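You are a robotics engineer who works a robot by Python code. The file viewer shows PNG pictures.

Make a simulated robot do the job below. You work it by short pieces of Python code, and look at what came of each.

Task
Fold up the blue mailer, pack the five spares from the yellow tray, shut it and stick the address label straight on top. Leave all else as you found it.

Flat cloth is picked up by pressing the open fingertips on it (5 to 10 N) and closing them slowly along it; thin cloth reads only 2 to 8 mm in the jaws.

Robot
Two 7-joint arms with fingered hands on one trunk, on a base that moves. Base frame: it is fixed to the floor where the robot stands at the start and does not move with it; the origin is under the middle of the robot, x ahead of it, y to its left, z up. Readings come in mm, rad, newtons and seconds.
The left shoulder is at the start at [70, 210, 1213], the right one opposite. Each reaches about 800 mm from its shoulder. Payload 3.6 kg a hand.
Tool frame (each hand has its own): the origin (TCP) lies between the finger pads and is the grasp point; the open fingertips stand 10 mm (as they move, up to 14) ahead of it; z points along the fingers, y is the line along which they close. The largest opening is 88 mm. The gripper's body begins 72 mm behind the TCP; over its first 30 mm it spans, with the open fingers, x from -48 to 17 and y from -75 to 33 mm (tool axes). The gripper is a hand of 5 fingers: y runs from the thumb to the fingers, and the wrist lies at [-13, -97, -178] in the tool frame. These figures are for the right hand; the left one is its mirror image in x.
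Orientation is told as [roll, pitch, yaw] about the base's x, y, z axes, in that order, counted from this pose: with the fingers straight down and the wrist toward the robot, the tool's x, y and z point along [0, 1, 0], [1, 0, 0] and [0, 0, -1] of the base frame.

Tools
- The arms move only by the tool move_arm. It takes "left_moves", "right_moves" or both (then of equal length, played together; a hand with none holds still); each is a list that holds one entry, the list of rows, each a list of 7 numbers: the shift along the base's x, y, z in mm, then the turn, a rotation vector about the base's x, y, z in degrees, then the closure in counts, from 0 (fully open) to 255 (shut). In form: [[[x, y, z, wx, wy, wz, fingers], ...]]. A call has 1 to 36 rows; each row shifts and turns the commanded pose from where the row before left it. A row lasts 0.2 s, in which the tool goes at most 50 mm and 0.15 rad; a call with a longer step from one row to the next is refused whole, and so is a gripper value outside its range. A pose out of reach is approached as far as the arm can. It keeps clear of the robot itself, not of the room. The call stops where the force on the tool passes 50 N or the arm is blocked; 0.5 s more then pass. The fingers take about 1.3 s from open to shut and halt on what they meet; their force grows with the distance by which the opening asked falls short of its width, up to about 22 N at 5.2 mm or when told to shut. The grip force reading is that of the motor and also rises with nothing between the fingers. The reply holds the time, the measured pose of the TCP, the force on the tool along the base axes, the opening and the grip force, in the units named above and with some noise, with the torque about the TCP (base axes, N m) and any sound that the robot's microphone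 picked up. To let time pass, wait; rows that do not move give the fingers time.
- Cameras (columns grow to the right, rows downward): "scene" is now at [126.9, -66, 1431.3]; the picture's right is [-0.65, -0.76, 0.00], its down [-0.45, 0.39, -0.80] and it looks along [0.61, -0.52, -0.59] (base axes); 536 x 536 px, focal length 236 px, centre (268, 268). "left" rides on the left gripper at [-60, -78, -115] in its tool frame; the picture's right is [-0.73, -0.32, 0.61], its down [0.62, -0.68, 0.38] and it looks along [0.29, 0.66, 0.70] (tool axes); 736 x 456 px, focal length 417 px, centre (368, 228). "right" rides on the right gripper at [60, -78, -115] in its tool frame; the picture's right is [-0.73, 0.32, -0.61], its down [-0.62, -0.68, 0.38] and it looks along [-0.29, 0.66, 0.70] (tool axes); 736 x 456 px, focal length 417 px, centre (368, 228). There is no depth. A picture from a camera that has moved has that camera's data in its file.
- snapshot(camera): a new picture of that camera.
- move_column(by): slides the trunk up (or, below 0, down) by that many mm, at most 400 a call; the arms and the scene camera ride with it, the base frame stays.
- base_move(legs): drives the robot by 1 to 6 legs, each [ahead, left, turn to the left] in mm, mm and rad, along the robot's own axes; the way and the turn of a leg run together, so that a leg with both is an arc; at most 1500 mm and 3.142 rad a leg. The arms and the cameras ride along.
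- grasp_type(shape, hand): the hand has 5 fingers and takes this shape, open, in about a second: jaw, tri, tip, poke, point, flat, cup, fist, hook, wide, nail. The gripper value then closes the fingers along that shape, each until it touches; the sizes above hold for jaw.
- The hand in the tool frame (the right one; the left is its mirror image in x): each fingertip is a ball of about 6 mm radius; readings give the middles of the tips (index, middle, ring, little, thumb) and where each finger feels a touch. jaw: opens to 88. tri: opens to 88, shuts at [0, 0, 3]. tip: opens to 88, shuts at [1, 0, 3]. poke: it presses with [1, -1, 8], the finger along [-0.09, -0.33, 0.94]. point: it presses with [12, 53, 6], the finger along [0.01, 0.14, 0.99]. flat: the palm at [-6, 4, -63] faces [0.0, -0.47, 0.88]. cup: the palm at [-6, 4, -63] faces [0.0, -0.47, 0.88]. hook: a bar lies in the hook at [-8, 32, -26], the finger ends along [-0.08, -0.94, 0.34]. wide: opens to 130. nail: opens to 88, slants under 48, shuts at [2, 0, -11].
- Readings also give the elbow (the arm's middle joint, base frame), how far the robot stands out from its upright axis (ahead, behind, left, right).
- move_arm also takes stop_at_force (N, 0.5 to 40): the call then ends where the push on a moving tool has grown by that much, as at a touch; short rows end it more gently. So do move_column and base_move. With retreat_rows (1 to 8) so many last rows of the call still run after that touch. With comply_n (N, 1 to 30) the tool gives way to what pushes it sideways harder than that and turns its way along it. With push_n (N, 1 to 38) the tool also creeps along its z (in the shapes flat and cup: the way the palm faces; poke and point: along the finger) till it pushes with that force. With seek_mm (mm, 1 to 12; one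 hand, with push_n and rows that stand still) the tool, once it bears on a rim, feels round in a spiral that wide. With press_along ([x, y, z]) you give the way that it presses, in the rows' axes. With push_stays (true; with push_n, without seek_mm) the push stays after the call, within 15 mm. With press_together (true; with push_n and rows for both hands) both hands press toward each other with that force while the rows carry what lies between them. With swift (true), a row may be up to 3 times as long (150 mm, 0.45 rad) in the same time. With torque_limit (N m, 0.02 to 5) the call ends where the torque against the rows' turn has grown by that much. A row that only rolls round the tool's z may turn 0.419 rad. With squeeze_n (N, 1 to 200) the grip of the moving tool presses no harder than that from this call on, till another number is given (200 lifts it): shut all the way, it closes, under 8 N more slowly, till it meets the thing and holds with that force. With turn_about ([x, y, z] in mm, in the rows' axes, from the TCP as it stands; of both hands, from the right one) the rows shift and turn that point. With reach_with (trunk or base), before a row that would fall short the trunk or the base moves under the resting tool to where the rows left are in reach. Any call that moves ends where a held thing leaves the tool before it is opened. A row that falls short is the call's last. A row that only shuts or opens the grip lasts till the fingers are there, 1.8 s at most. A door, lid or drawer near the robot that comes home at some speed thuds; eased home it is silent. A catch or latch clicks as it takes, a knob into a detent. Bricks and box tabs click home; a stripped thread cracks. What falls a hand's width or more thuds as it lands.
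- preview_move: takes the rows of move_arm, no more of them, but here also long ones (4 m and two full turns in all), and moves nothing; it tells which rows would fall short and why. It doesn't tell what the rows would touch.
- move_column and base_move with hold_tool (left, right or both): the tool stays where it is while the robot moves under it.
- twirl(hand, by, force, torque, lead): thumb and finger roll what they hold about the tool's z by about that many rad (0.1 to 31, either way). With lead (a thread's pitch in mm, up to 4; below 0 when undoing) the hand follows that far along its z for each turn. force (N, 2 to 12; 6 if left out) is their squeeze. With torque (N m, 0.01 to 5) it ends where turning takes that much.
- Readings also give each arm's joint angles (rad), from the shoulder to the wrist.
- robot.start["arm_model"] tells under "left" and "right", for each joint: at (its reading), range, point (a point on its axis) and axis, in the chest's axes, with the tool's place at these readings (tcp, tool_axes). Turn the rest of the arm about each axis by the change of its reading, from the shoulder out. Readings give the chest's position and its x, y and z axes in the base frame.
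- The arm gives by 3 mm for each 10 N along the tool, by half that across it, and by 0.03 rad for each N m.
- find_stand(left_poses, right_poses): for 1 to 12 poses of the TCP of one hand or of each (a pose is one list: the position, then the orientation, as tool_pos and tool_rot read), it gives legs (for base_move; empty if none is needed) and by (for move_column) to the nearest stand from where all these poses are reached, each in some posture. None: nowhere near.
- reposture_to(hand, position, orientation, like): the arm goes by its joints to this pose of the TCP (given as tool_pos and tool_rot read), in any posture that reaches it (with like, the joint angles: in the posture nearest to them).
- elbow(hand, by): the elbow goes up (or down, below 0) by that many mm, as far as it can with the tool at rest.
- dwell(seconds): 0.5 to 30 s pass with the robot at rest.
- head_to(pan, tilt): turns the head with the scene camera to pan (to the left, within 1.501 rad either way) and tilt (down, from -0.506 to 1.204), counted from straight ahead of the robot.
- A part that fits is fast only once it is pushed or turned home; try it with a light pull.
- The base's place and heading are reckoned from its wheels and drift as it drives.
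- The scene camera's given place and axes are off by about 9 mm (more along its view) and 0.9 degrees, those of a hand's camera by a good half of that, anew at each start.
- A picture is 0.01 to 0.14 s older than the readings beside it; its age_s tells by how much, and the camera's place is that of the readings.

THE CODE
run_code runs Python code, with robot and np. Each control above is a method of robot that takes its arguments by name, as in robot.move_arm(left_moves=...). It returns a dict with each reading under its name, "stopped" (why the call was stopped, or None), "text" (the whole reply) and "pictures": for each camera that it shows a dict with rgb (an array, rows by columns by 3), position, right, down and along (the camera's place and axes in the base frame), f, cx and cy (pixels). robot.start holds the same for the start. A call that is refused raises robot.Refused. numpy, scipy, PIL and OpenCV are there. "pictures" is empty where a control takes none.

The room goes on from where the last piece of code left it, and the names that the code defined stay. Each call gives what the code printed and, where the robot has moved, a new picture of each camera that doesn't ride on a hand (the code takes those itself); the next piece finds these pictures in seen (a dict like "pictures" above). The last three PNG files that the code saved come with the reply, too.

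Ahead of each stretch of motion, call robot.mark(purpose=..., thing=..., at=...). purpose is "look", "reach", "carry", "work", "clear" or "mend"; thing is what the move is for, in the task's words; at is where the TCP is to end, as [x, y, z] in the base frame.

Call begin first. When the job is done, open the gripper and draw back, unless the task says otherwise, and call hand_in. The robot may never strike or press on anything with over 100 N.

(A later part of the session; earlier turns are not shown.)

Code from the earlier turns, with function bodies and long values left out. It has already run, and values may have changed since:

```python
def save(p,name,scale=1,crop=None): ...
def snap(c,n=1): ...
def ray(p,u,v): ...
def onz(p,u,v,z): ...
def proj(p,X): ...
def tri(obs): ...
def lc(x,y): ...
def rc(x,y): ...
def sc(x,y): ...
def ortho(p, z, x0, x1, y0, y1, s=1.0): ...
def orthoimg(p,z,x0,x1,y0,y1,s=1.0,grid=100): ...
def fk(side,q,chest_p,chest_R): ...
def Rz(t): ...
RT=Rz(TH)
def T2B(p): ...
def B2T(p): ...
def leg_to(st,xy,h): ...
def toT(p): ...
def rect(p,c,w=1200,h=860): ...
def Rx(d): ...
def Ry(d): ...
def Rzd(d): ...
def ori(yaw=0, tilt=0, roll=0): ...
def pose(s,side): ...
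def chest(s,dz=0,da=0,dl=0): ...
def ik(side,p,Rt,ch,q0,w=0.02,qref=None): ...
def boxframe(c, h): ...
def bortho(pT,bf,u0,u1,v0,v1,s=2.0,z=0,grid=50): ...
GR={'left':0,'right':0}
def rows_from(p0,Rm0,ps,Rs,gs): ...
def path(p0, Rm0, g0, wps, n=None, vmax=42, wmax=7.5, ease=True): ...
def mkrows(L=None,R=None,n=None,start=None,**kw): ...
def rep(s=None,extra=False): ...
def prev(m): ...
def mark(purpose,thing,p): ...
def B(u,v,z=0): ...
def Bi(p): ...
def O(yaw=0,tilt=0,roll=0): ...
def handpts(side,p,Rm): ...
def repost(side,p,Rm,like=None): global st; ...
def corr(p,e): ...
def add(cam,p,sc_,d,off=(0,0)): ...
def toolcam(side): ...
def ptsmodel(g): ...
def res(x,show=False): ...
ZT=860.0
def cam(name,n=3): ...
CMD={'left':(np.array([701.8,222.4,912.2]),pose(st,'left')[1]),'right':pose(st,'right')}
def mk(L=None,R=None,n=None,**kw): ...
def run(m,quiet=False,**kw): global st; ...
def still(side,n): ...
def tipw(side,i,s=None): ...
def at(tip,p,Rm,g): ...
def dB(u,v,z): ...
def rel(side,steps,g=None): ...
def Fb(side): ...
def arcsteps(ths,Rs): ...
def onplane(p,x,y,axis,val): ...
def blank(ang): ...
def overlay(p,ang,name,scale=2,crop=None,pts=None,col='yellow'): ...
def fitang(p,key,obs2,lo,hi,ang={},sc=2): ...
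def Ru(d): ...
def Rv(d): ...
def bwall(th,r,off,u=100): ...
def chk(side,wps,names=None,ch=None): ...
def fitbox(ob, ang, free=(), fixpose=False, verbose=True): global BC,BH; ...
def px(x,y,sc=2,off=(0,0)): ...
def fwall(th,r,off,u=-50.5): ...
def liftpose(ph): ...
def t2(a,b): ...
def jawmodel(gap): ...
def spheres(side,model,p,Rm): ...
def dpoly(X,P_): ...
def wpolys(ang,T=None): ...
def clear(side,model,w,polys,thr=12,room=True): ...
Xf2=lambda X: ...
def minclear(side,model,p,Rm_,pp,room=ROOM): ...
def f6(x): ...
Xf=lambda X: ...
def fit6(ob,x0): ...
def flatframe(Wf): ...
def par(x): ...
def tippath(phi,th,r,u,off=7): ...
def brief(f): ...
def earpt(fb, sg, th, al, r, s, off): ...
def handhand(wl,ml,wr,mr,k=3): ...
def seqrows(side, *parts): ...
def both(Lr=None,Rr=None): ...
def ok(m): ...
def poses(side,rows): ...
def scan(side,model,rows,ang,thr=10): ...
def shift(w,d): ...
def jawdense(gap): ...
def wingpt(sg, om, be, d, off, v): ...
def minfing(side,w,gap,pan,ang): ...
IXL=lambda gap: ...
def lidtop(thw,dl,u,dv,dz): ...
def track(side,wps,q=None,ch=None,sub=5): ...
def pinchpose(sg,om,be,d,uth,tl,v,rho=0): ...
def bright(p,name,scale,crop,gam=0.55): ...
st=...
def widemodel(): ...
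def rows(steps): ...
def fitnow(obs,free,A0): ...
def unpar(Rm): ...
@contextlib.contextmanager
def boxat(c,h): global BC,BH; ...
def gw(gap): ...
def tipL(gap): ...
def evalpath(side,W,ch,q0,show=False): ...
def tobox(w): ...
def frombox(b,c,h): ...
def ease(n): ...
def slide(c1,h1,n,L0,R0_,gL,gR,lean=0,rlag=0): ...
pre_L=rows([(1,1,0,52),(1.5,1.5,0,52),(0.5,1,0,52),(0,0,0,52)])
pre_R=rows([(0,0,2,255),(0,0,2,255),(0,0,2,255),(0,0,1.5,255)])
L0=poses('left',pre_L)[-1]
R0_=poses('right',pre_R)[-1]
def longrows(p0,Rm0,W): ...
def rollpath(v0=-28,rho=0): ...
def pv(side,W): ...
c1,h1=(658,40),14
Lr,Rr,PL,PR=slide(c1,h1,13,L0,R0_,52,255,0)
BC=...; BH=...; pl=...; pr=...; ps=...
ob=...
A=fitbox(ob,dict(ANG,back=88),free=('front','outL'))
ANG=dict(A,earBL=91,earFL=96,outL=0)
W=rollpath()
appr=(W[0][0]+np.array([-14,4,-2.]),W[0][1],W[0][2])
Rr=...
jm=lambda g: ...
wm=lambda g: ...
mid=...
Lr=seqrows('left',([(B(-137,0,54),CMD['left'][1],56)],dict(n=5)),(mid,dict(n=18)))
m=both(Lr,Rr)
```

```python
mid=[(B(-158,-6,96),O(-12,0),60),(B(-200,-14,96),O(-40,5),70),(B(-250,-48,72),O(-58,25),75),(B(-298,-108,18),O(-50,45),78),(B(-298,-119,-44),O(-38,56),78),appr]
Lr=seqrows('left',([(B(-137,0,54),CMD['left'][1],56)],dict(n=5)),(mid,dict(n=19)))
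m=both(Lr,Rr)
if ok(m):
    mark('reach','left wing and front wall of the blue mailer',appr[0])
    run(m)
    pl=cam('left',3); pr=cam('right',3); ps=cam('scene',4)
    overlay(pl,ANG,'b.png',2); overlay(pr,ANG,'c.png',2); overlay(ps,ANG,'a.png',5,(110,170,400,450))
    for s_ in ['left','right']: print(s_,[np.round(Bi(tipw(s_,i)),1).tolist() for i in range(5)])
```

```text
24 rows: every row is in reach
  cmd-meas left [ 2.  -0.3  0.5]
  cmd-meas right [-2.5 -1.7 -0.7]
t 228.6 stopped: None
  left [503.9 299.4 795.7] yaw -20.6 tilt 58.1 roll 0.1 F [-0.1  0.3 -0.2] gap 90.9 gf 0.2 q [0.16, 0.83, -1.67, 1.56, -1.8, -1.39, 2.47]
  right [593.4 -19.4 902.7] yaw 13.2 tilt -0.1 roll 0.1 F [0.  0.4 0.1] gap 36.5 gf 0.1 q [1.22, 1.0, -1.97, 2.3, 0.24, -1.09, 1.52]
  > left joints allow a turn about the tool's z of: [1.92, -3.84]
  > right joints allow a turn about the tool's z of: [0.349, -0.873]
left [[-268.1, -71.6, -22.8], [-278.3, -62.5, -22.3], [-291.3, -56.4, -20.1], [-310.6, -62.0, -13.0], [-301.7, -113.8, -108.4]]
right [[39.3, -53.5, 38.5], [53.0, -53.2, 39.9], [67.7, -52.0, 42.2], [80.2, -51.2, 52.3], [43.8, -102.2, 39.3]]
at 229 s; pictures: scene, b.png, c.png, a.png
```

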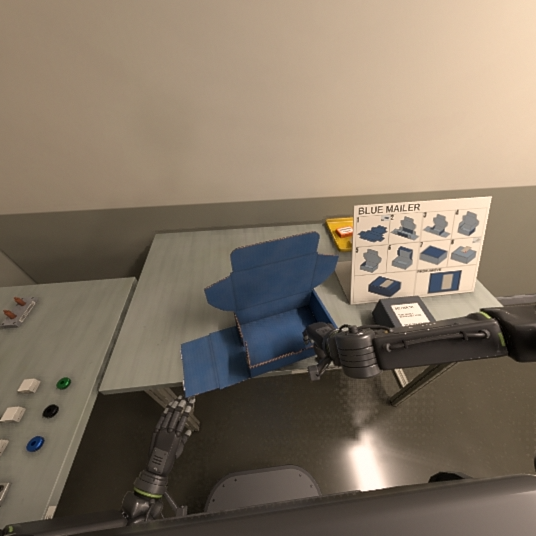

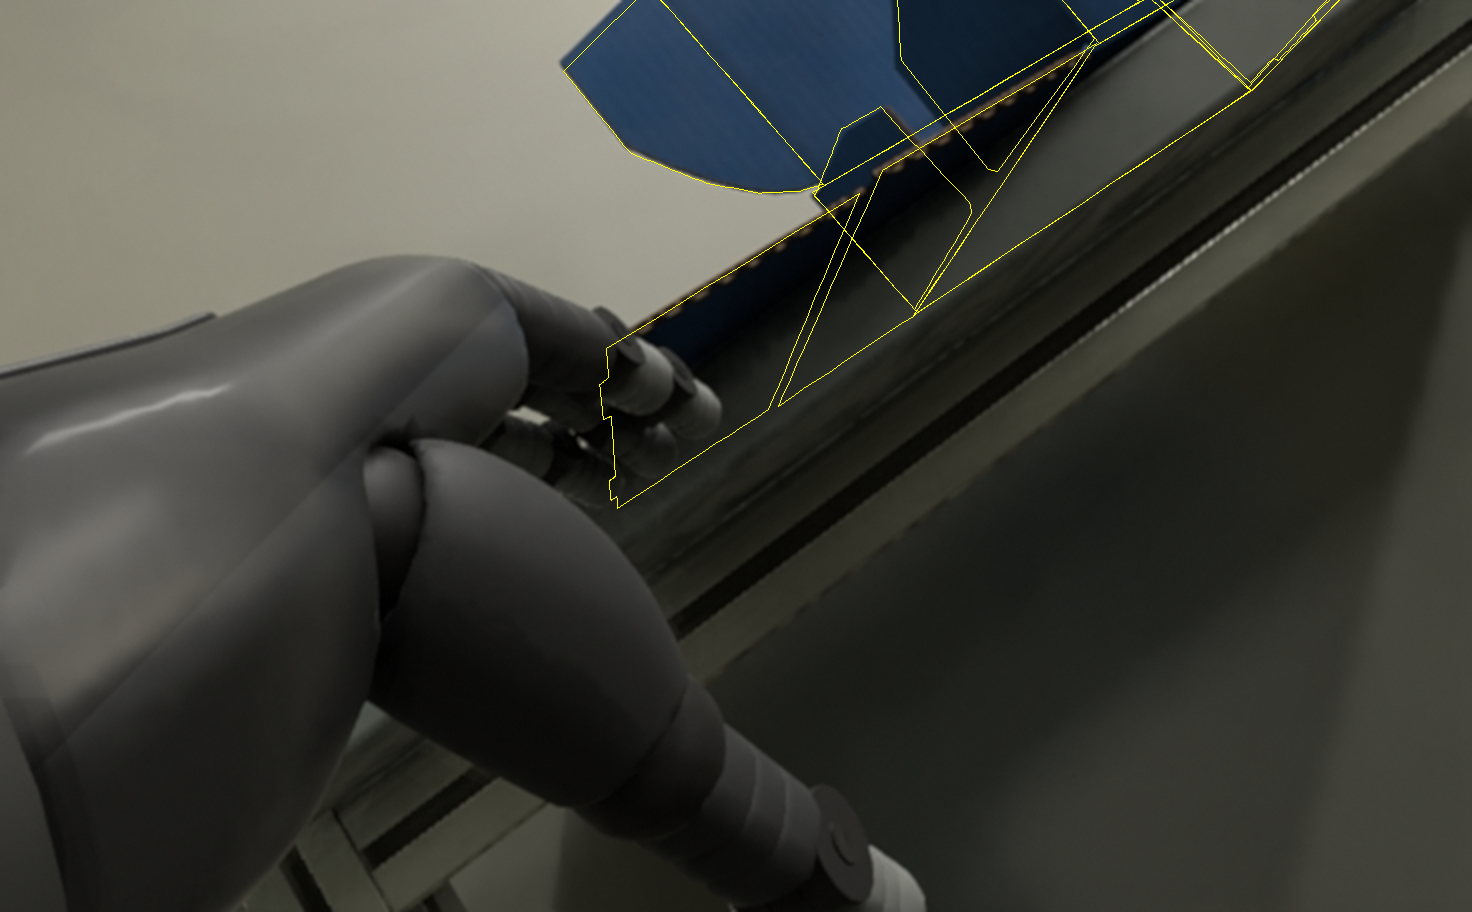

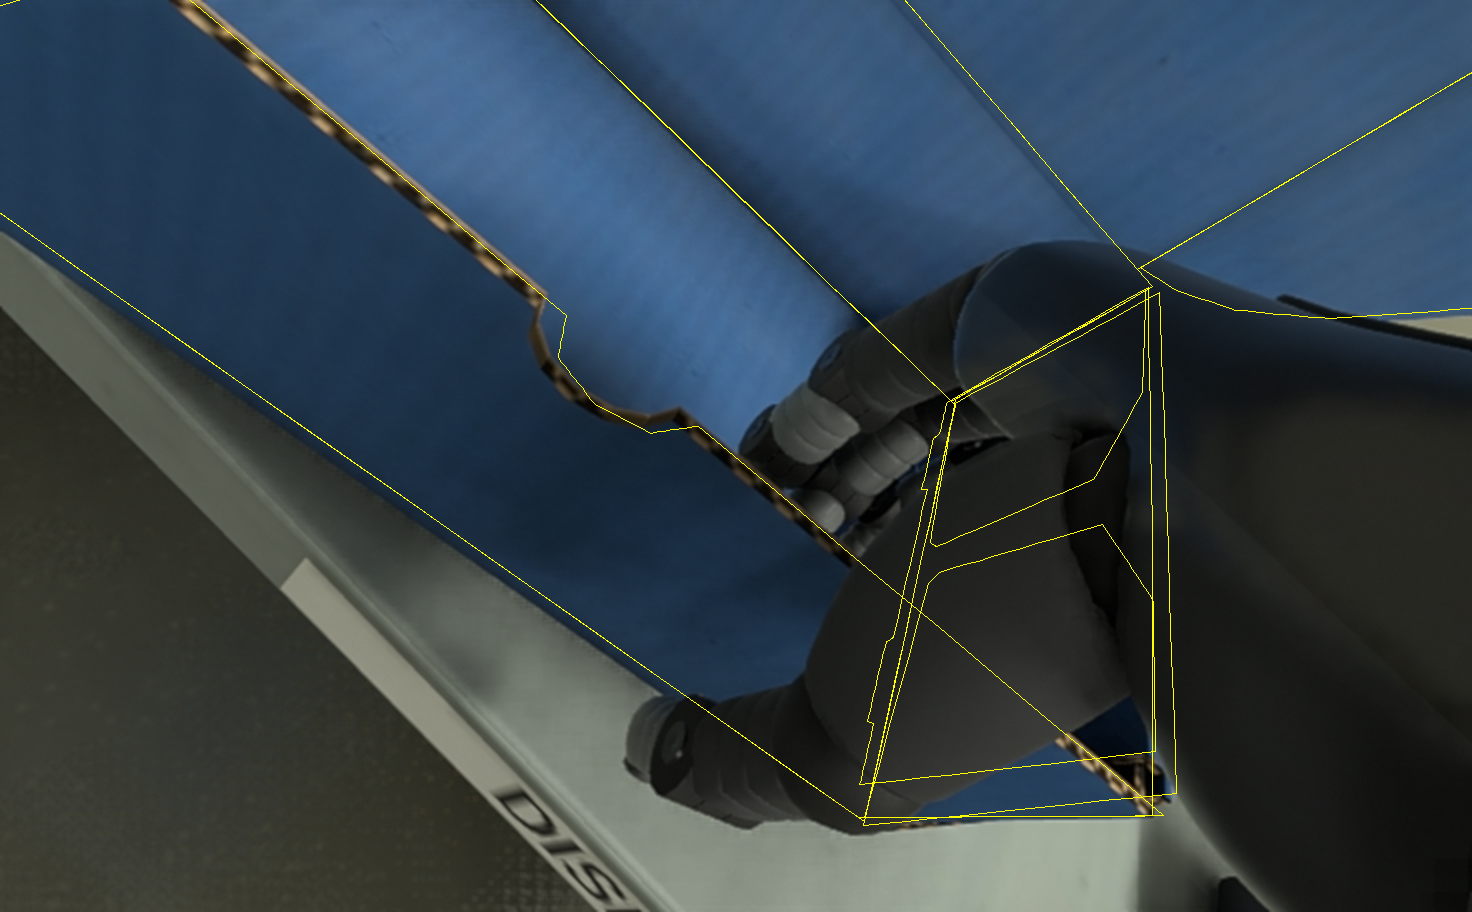

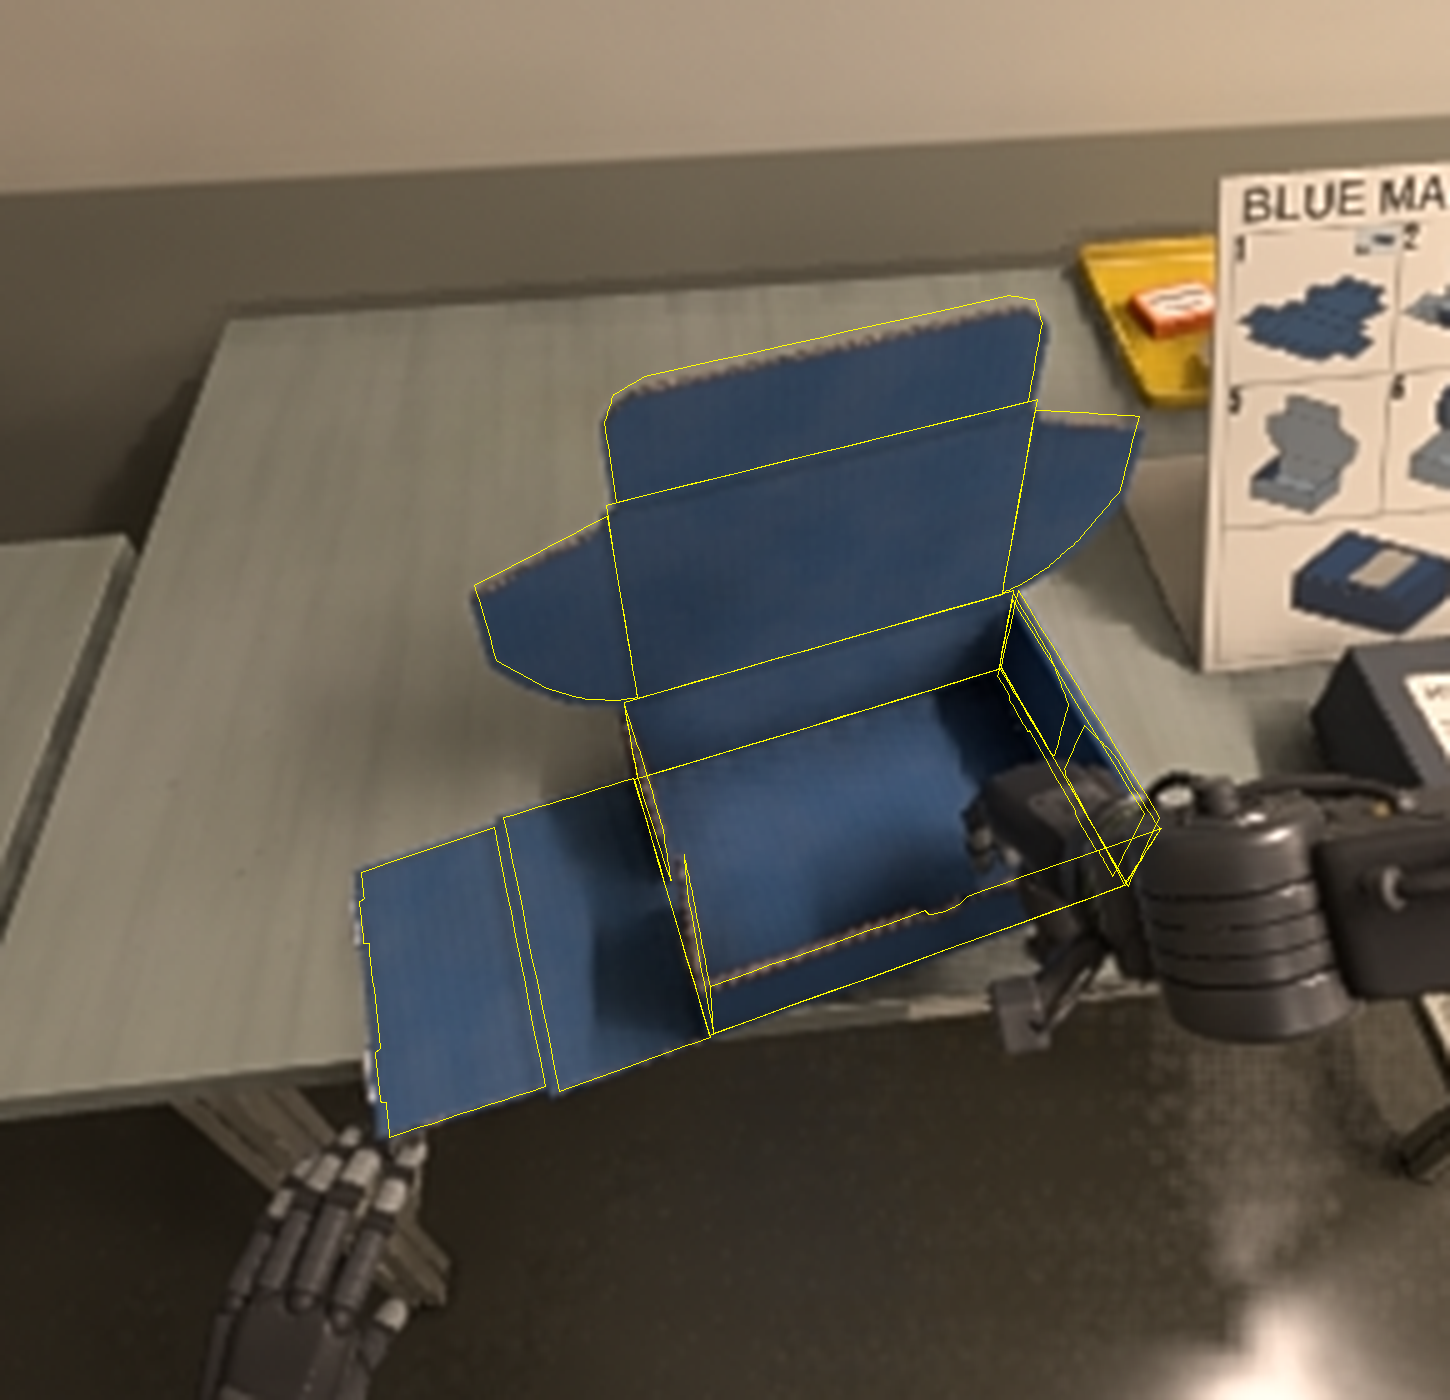

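```python
BC=BC+dB(-2.5,0,0)
W=rollpath(); W[0]=(W[0][0]+dB(0,-2,2),W[0][1],W[0][2])
CMD['right']=(pose(st,'right')[0],CMD['right'][1]); CMD['left']=(pose(st,'left')[0],CMD['left'][1])
Rr=rows([(0,-0.5,0,185),(0,-0.5,0,220),(0,0,0,255),(0,0,0,255),(0,0,0,255),(0,0,-2,255),(0,0.8,-2,255),(0,1.2,-1.5,255),(0,0.8,0,255)])
Lr=seqrows('left',4,([W[0]],dict(n=5)))
m=both(Lr,Rr); scan('left',wm,Lr,ANG,thr=6)
if ok(m):
    mark('reach','left wing and front wall of the blue mailer',W[0][0])
    run(m,squeeze_n=22)
    print(Fb('right'))
    pl=cam('left',3); pr=cam('right',3); ps=cam('scene',4)
    overlay(pl,ANG,'b.png',2); overlay(pr,dict(ANG,front=90),'c.png',2); overlay(ps,dict(ANG,front=90),'a.png',5,(110,170,400,450))
    for s_ in ['left','right']: print(s_,[np.round(Bi(tipw(s_,i)),1).tolist() for i in range(5)])
```

```text
l 5 [-282.  -87.  -63.] [(6, 'dip1', 'inL'), (6, 'dip2', 'inL')]
l 6 [-281.  -83.  -61.] [(3, 'dip1', 'inL'), (4, 'dip2', 'inL')]
l 7 [-280.  -80.  -60.] [(2, 'dip1', 'inL'), (3, 'dip2', 'inL'), (5, 'tip3', 'tablefront')]
l 8 [-279.  -79.  -60.] [(1, 'dip1', 'inL'), (2, 'dip2', 'inL'), (3, 'tip3', 'tablefront'), (6, 'tip2', 'tablefront')]
9 rows: every row is in reach
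  cmd-meas left [-0.6  0.4 -0.7]
  cmd-meas right [ 2.5  1.6 -3.1]
t 232.8 stopped: None
  left [518.  296.7 800.9] yaw -20.8 tilt 58.2 roll 0.1 F [ 0.1 -0.5 -0.7] gap 90.9 gf 0.0 q [0.06, 0.83, -1.47, 1.57, -1.87, -1.26, 2.48]
  right [592.6 -20.6 900.3] yaw 13.0 tilt 0.2 roll -0.1 F [-3.  -2.7 11.4] gap 4.1 gf 21.8 q [1.22, 1.0, -1.97, 2.3, 0.23, -1.09, 1.52]
  > right_touch: [[2.1, 3.6, 1.3], [-9.5, 1.1, 1.4], [-23.3, 0.2, -0.1], -, [-0.2, -1.0, -0.1]]
  > left joints allow a turn about the tool's z of: [2.793, -3.665]
  > right joints allow a turn about the tool's z of: [0.349, -0.873]
[ 1.9 -3.5 11.4]
left [[-259.7, -58.6, -17.5], [-269.9, -49.4, -17.0], [-282.9, -43.3, -14.8], [-302.2, -49.0, -7.7], [-293.3, -100.6, -103.2]]
right [[45.4, -71.8, 38.7], [57.1, -71.7, 37.6], [69.9, -73.2, 40.1], [83.1, -74.8, 51.3], [47.7, -81.9, 40.5]]
at 233 s; pictures: scene, b.png, c.png, a.png
```

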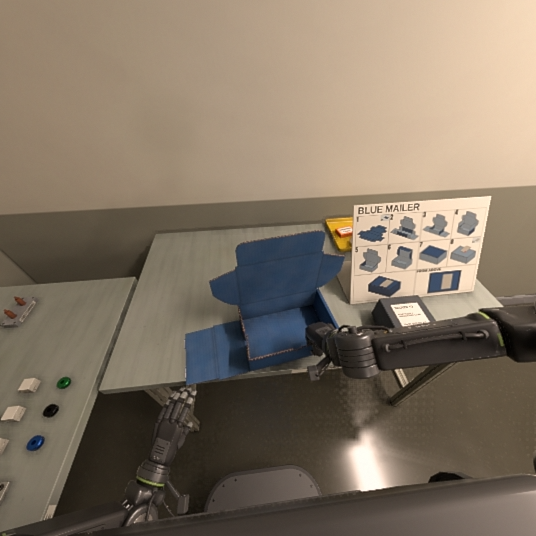

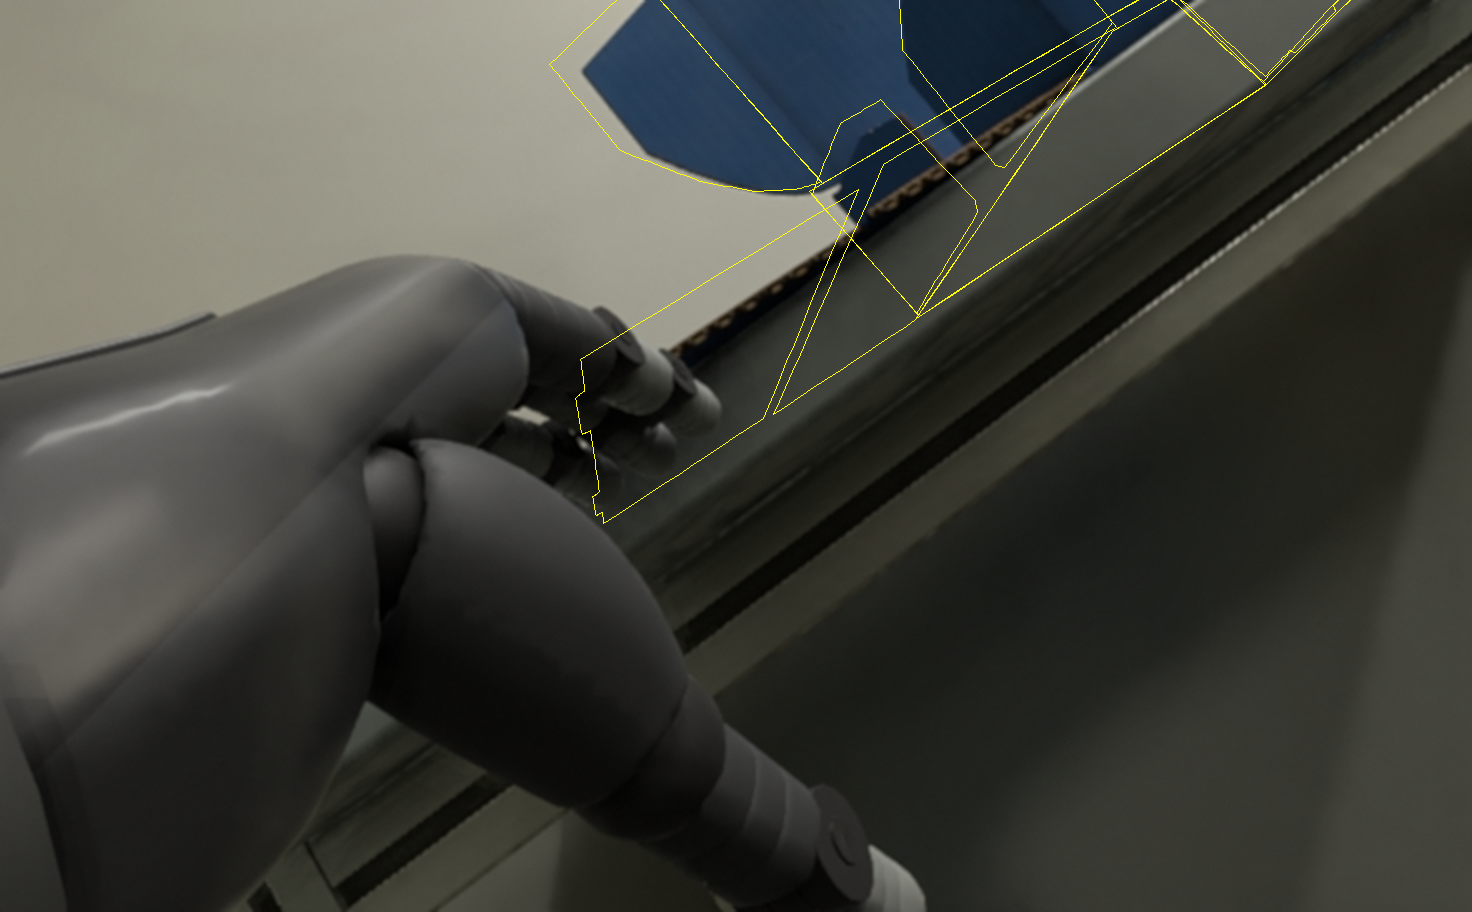

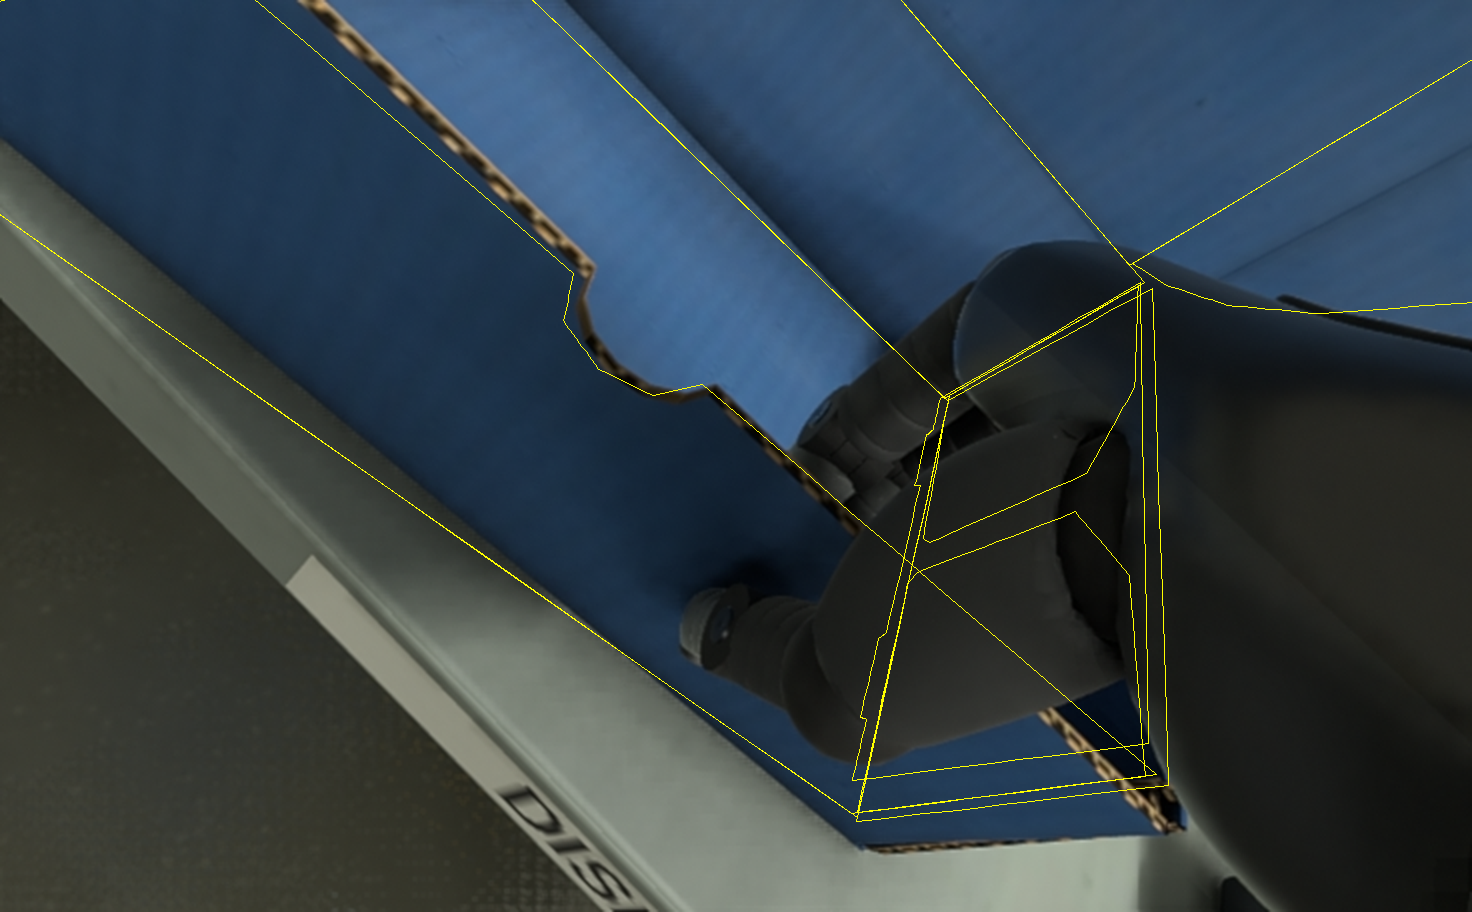

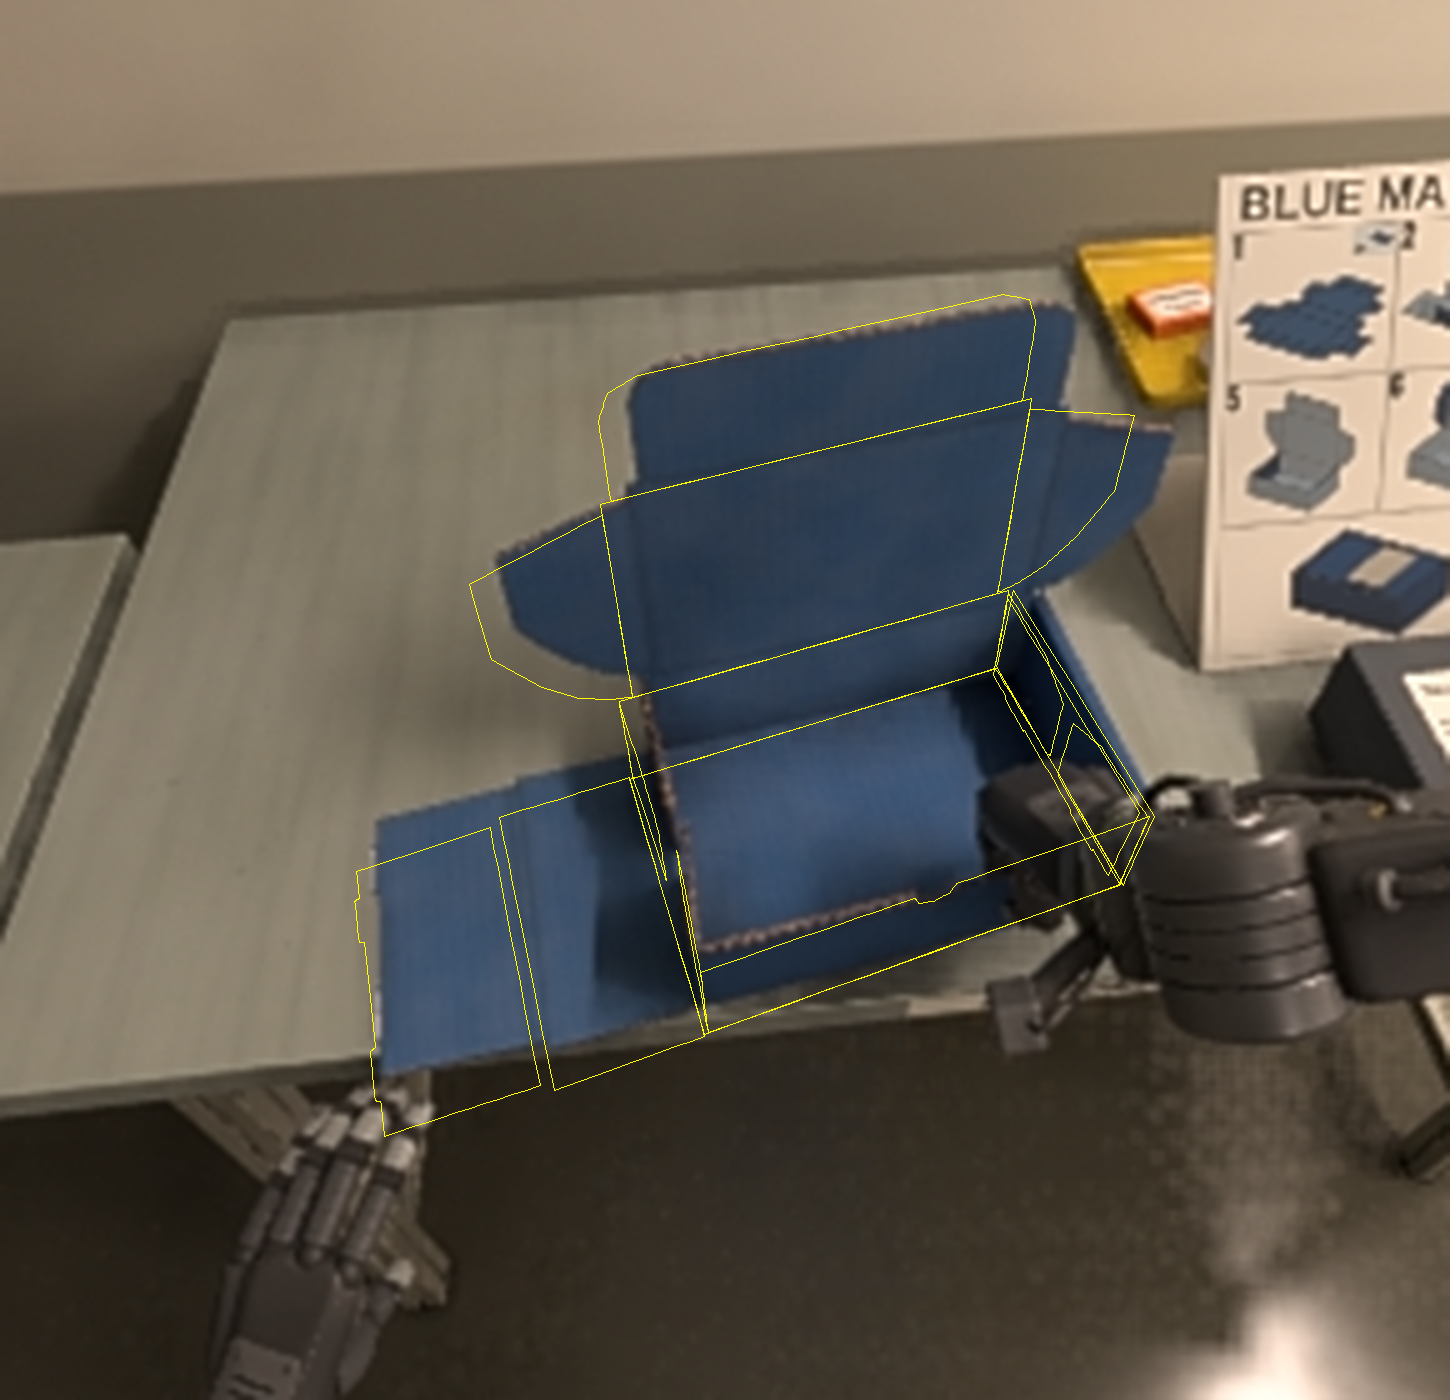

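```python
o11=(110,170)
ob=[(pr,(120,-77,0),px(862,850)),(pr,('front',2),px(1172,828)),(pr,('front',3),px(714,388)),(pr,('front',7),px(592,268)),
    (ps,('inL',11),px(384,1075,5,o11)),(ps,('inL',2),px(377,821,5,o11)),(ps,('front',8),px(699,950,5,o11)),(pl,('back',3),px(831,194)),(pl,('dustL',5),px(582,70))]
old=(BC.copy(),BH)
A=fitbox(ob,dict(ANG,front=88),free=('front','back'))
print('corner',B(-274.6,-70,0),'old',old)
for s_ in ['left','right']: print(s_,[np.round(Bi(tipw(s_,i)),1).tolist() for i in range(5)])
overlay(pr,A,'c.png',2); overlay(ps,A,'a.png',5,(110,170,400,450))
```

```text
BC [664.2  36.3 860. ] BH 8.4 {'front': 87.6, 'back': 90.0, 'earBR': 90, 'earFR': 90, 'outR': 90, 'inR': 180, 'lid': 0.2, 'earBL': 91, 'earFL': 96, 'outL': 0} res [-3.2 -0.1 -5.2 -1.3 -0.5  0.6  0.5  2.3  0.6 -0.4  1.2 -0.4 -0.4 -1.1 -0.5 -1.3 -0.8  0.3]
corner [555.  297.8 860. ] old (array([657.9,  43.5, 860. ]), 13.223890965509051)
left [[-261.8, -85.5, -17.5], [-272.8, -77.3, -17.0], [-286.3, -72.3, -14.8], [-305.0, -79.5, -7.7], [-291.8, -130.2, -103.2]]
right [[43.3, -72.9, 38.7], [55.0, -71.8, 37.6], [67.8, -72.2, 40.1], [81.1, -72.7, 51.3], [46.4, -82.7, 40.5]]
at 233 s; pictures: c.png, a.png
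```

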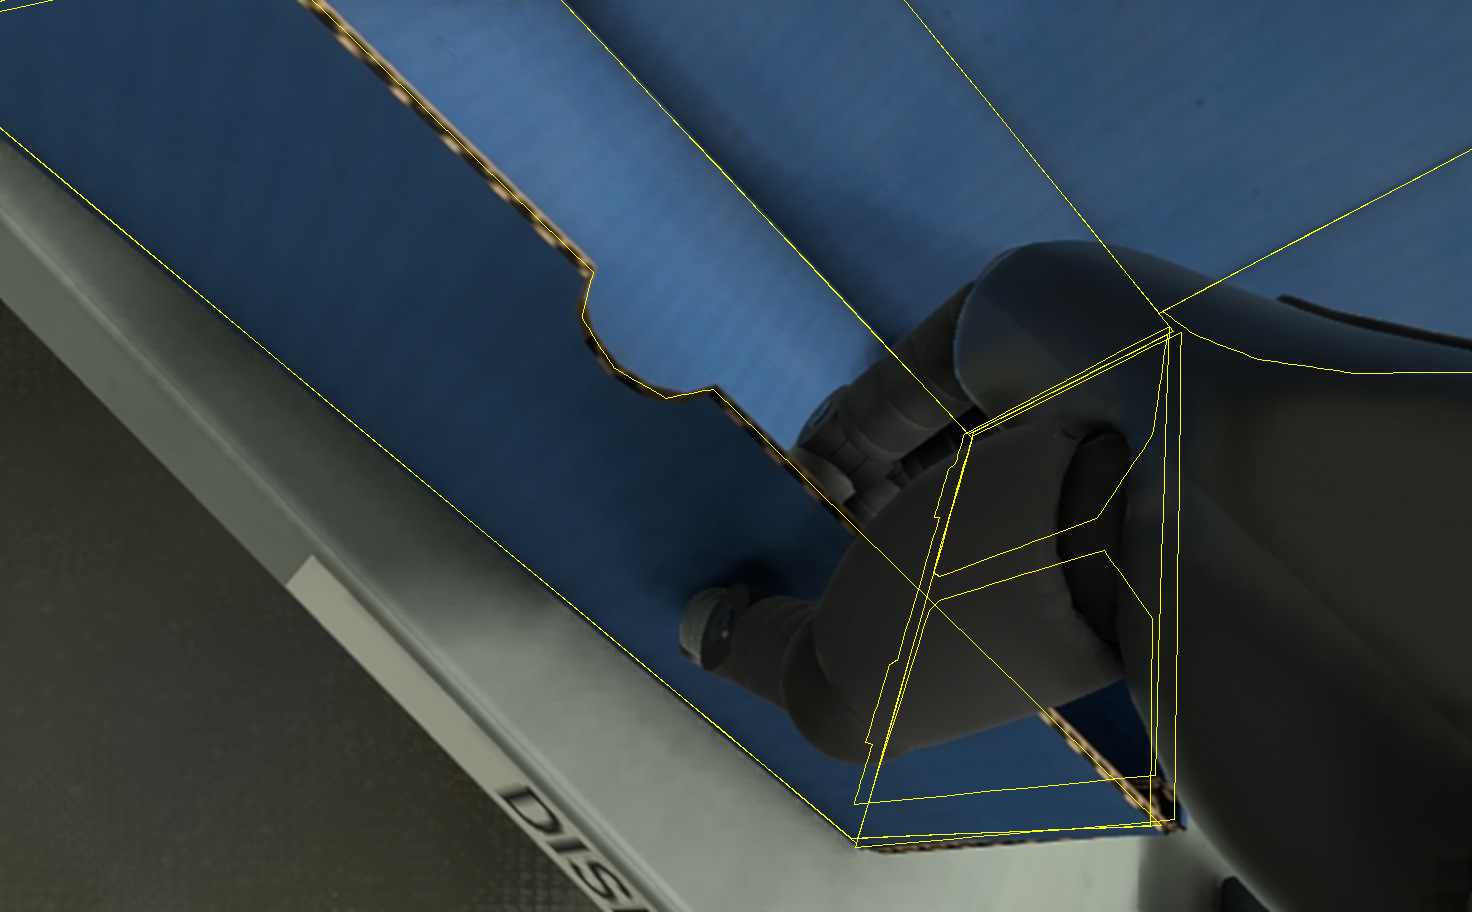

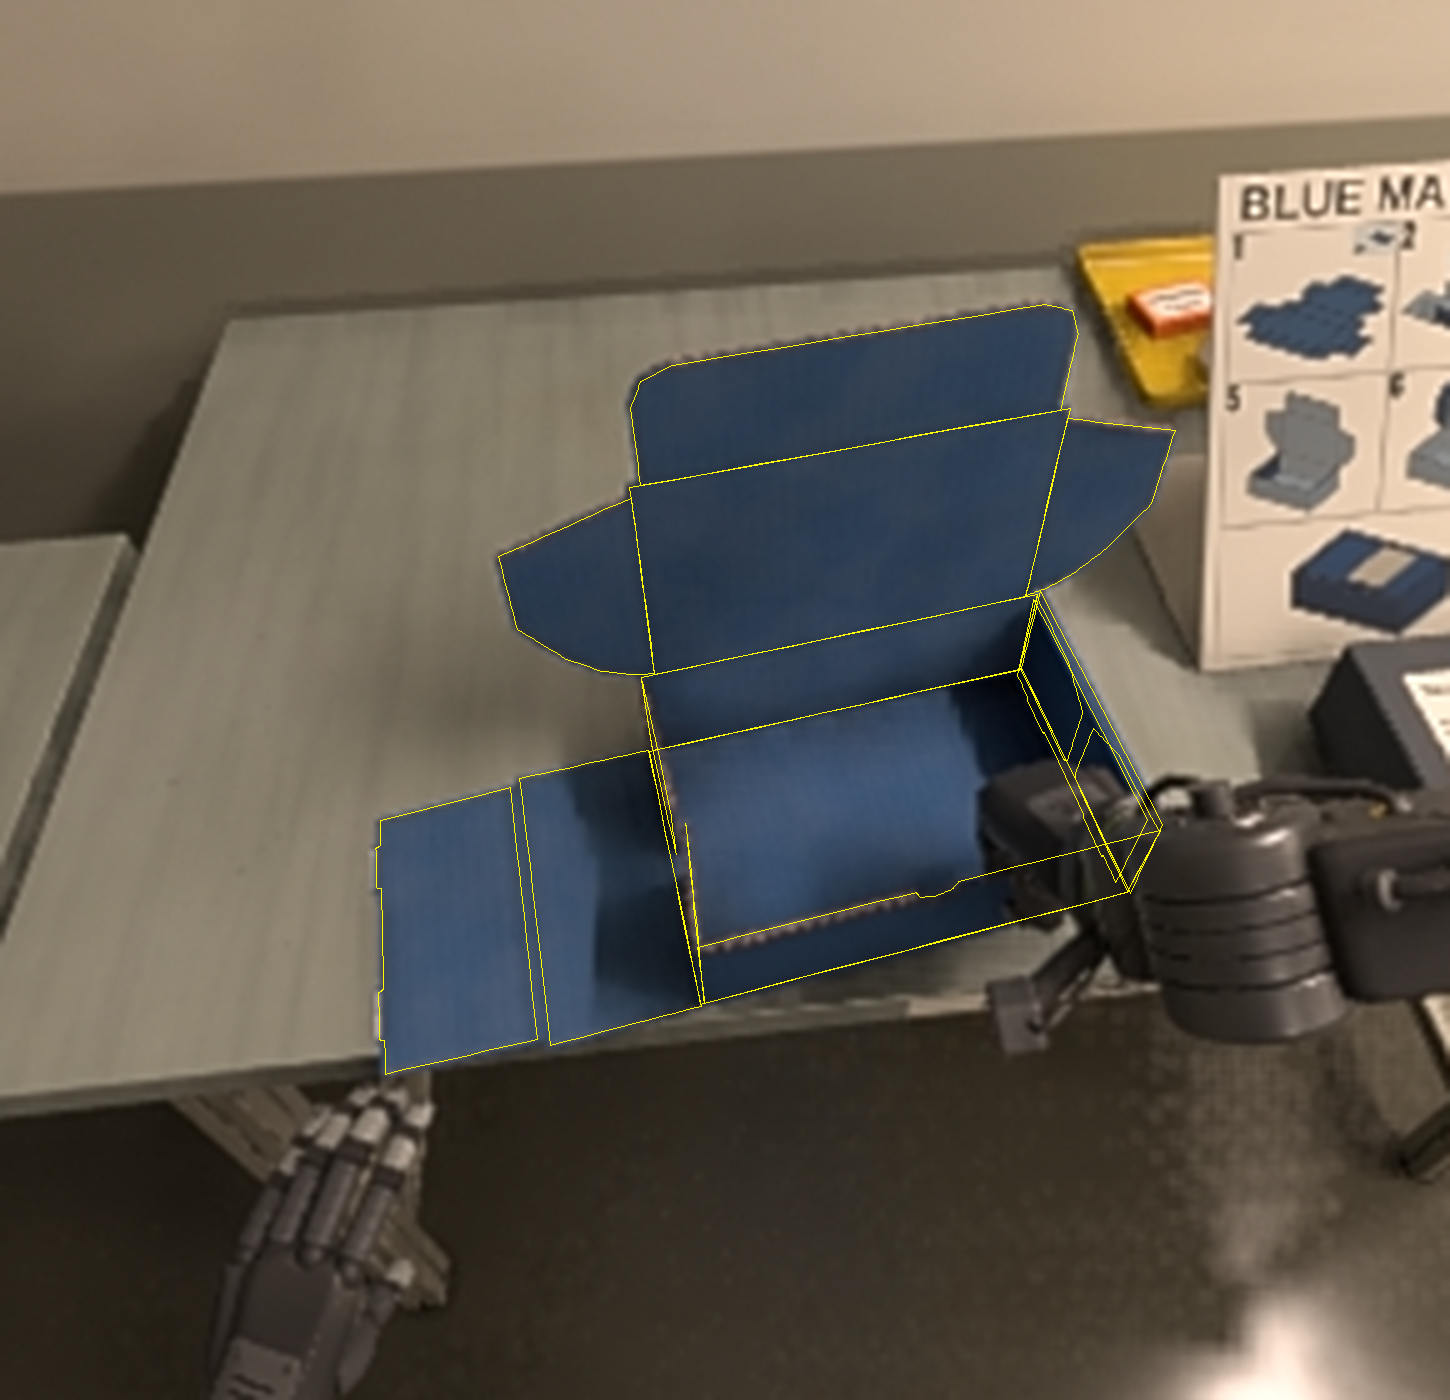

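```python
ANG=A
def rw(dv,dz,yaw,g=255,du=0): return [float(x) for x in RT@dB(du,dv,dz)]+[0,0,float(yaw),g]
Rr=[rw(-1,2.7,0),rw(-1,2.8,0),rw(-1.5,0,2),rw(-1.5,0,3),rw(-1,0,2.5),rw(0,0,0),rw(0,-2.5,0),rw(0.8,-3,0),rw(1.2,0,0)]
Lr=rows([(0,0,-2.5,GR['left']),(0,0,-2.5,GR['left'])])
m=both(Lr,Rr)
if ok(m):
    mark('mend','blue mailer',CMD['right'][0]+dB(0,-4,0))
    run(m)
    print(Fb('right'))
    pl=cam('left',3); pr=cam('right',3); ps=cam('scene',4)
    piv=B(47,-76,0); dh=6.0; BC=piv+dB(0,-5,0)+Rzd(dh)@(BC-piv); BH+=dh
    overlay(pl,ANG,'b.png',2); overlay(pr,ANG,'c.png',2); overlay(ps,ANG,'a.png',5,(110,170,400,450))
```

```text
9 rows: every row is in reach
  cmd-meas left [-1.5  1.2 -0.3]
  cmd-meas right [ 1.4  1.1 -3.4]
t 234.7 stopped: None
  left [518.9 295.9 795.5] yaw -20.8 tilt 58.2 roll 0.1 F [0.5 0.3 0.5] gap 90.9 gf 0.0 q [0.01, 0.81, -1.41, 1.54, -1.91, -1.24, 2.52]
  right [589.8 -20.7 900.6] yaw 20.7 tilt 0.3 roll 0.1 F [-2.3 -1.   9.6] gap 3.0 gf 22.0 q [1.23, 1.03, -1.99, 2.29, 0.23, -0.96, 1.41]
  > right_touch: [[3.7, 3.6, 2.7], [-9.2, 1.4, 2.6], [-20.7, -1.6, -0.7], -, [0.2, 0.2, 0.0]]
  > left joints allow a turn about the tool's z of: [2.793, -3.84]
  > right joints allow a turn about the tool's z of: [0.524, -0.873]
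[ 0.6 -2.4  9.6]
at 235 s; pictures: scene, b.png, c.png, a.png
```

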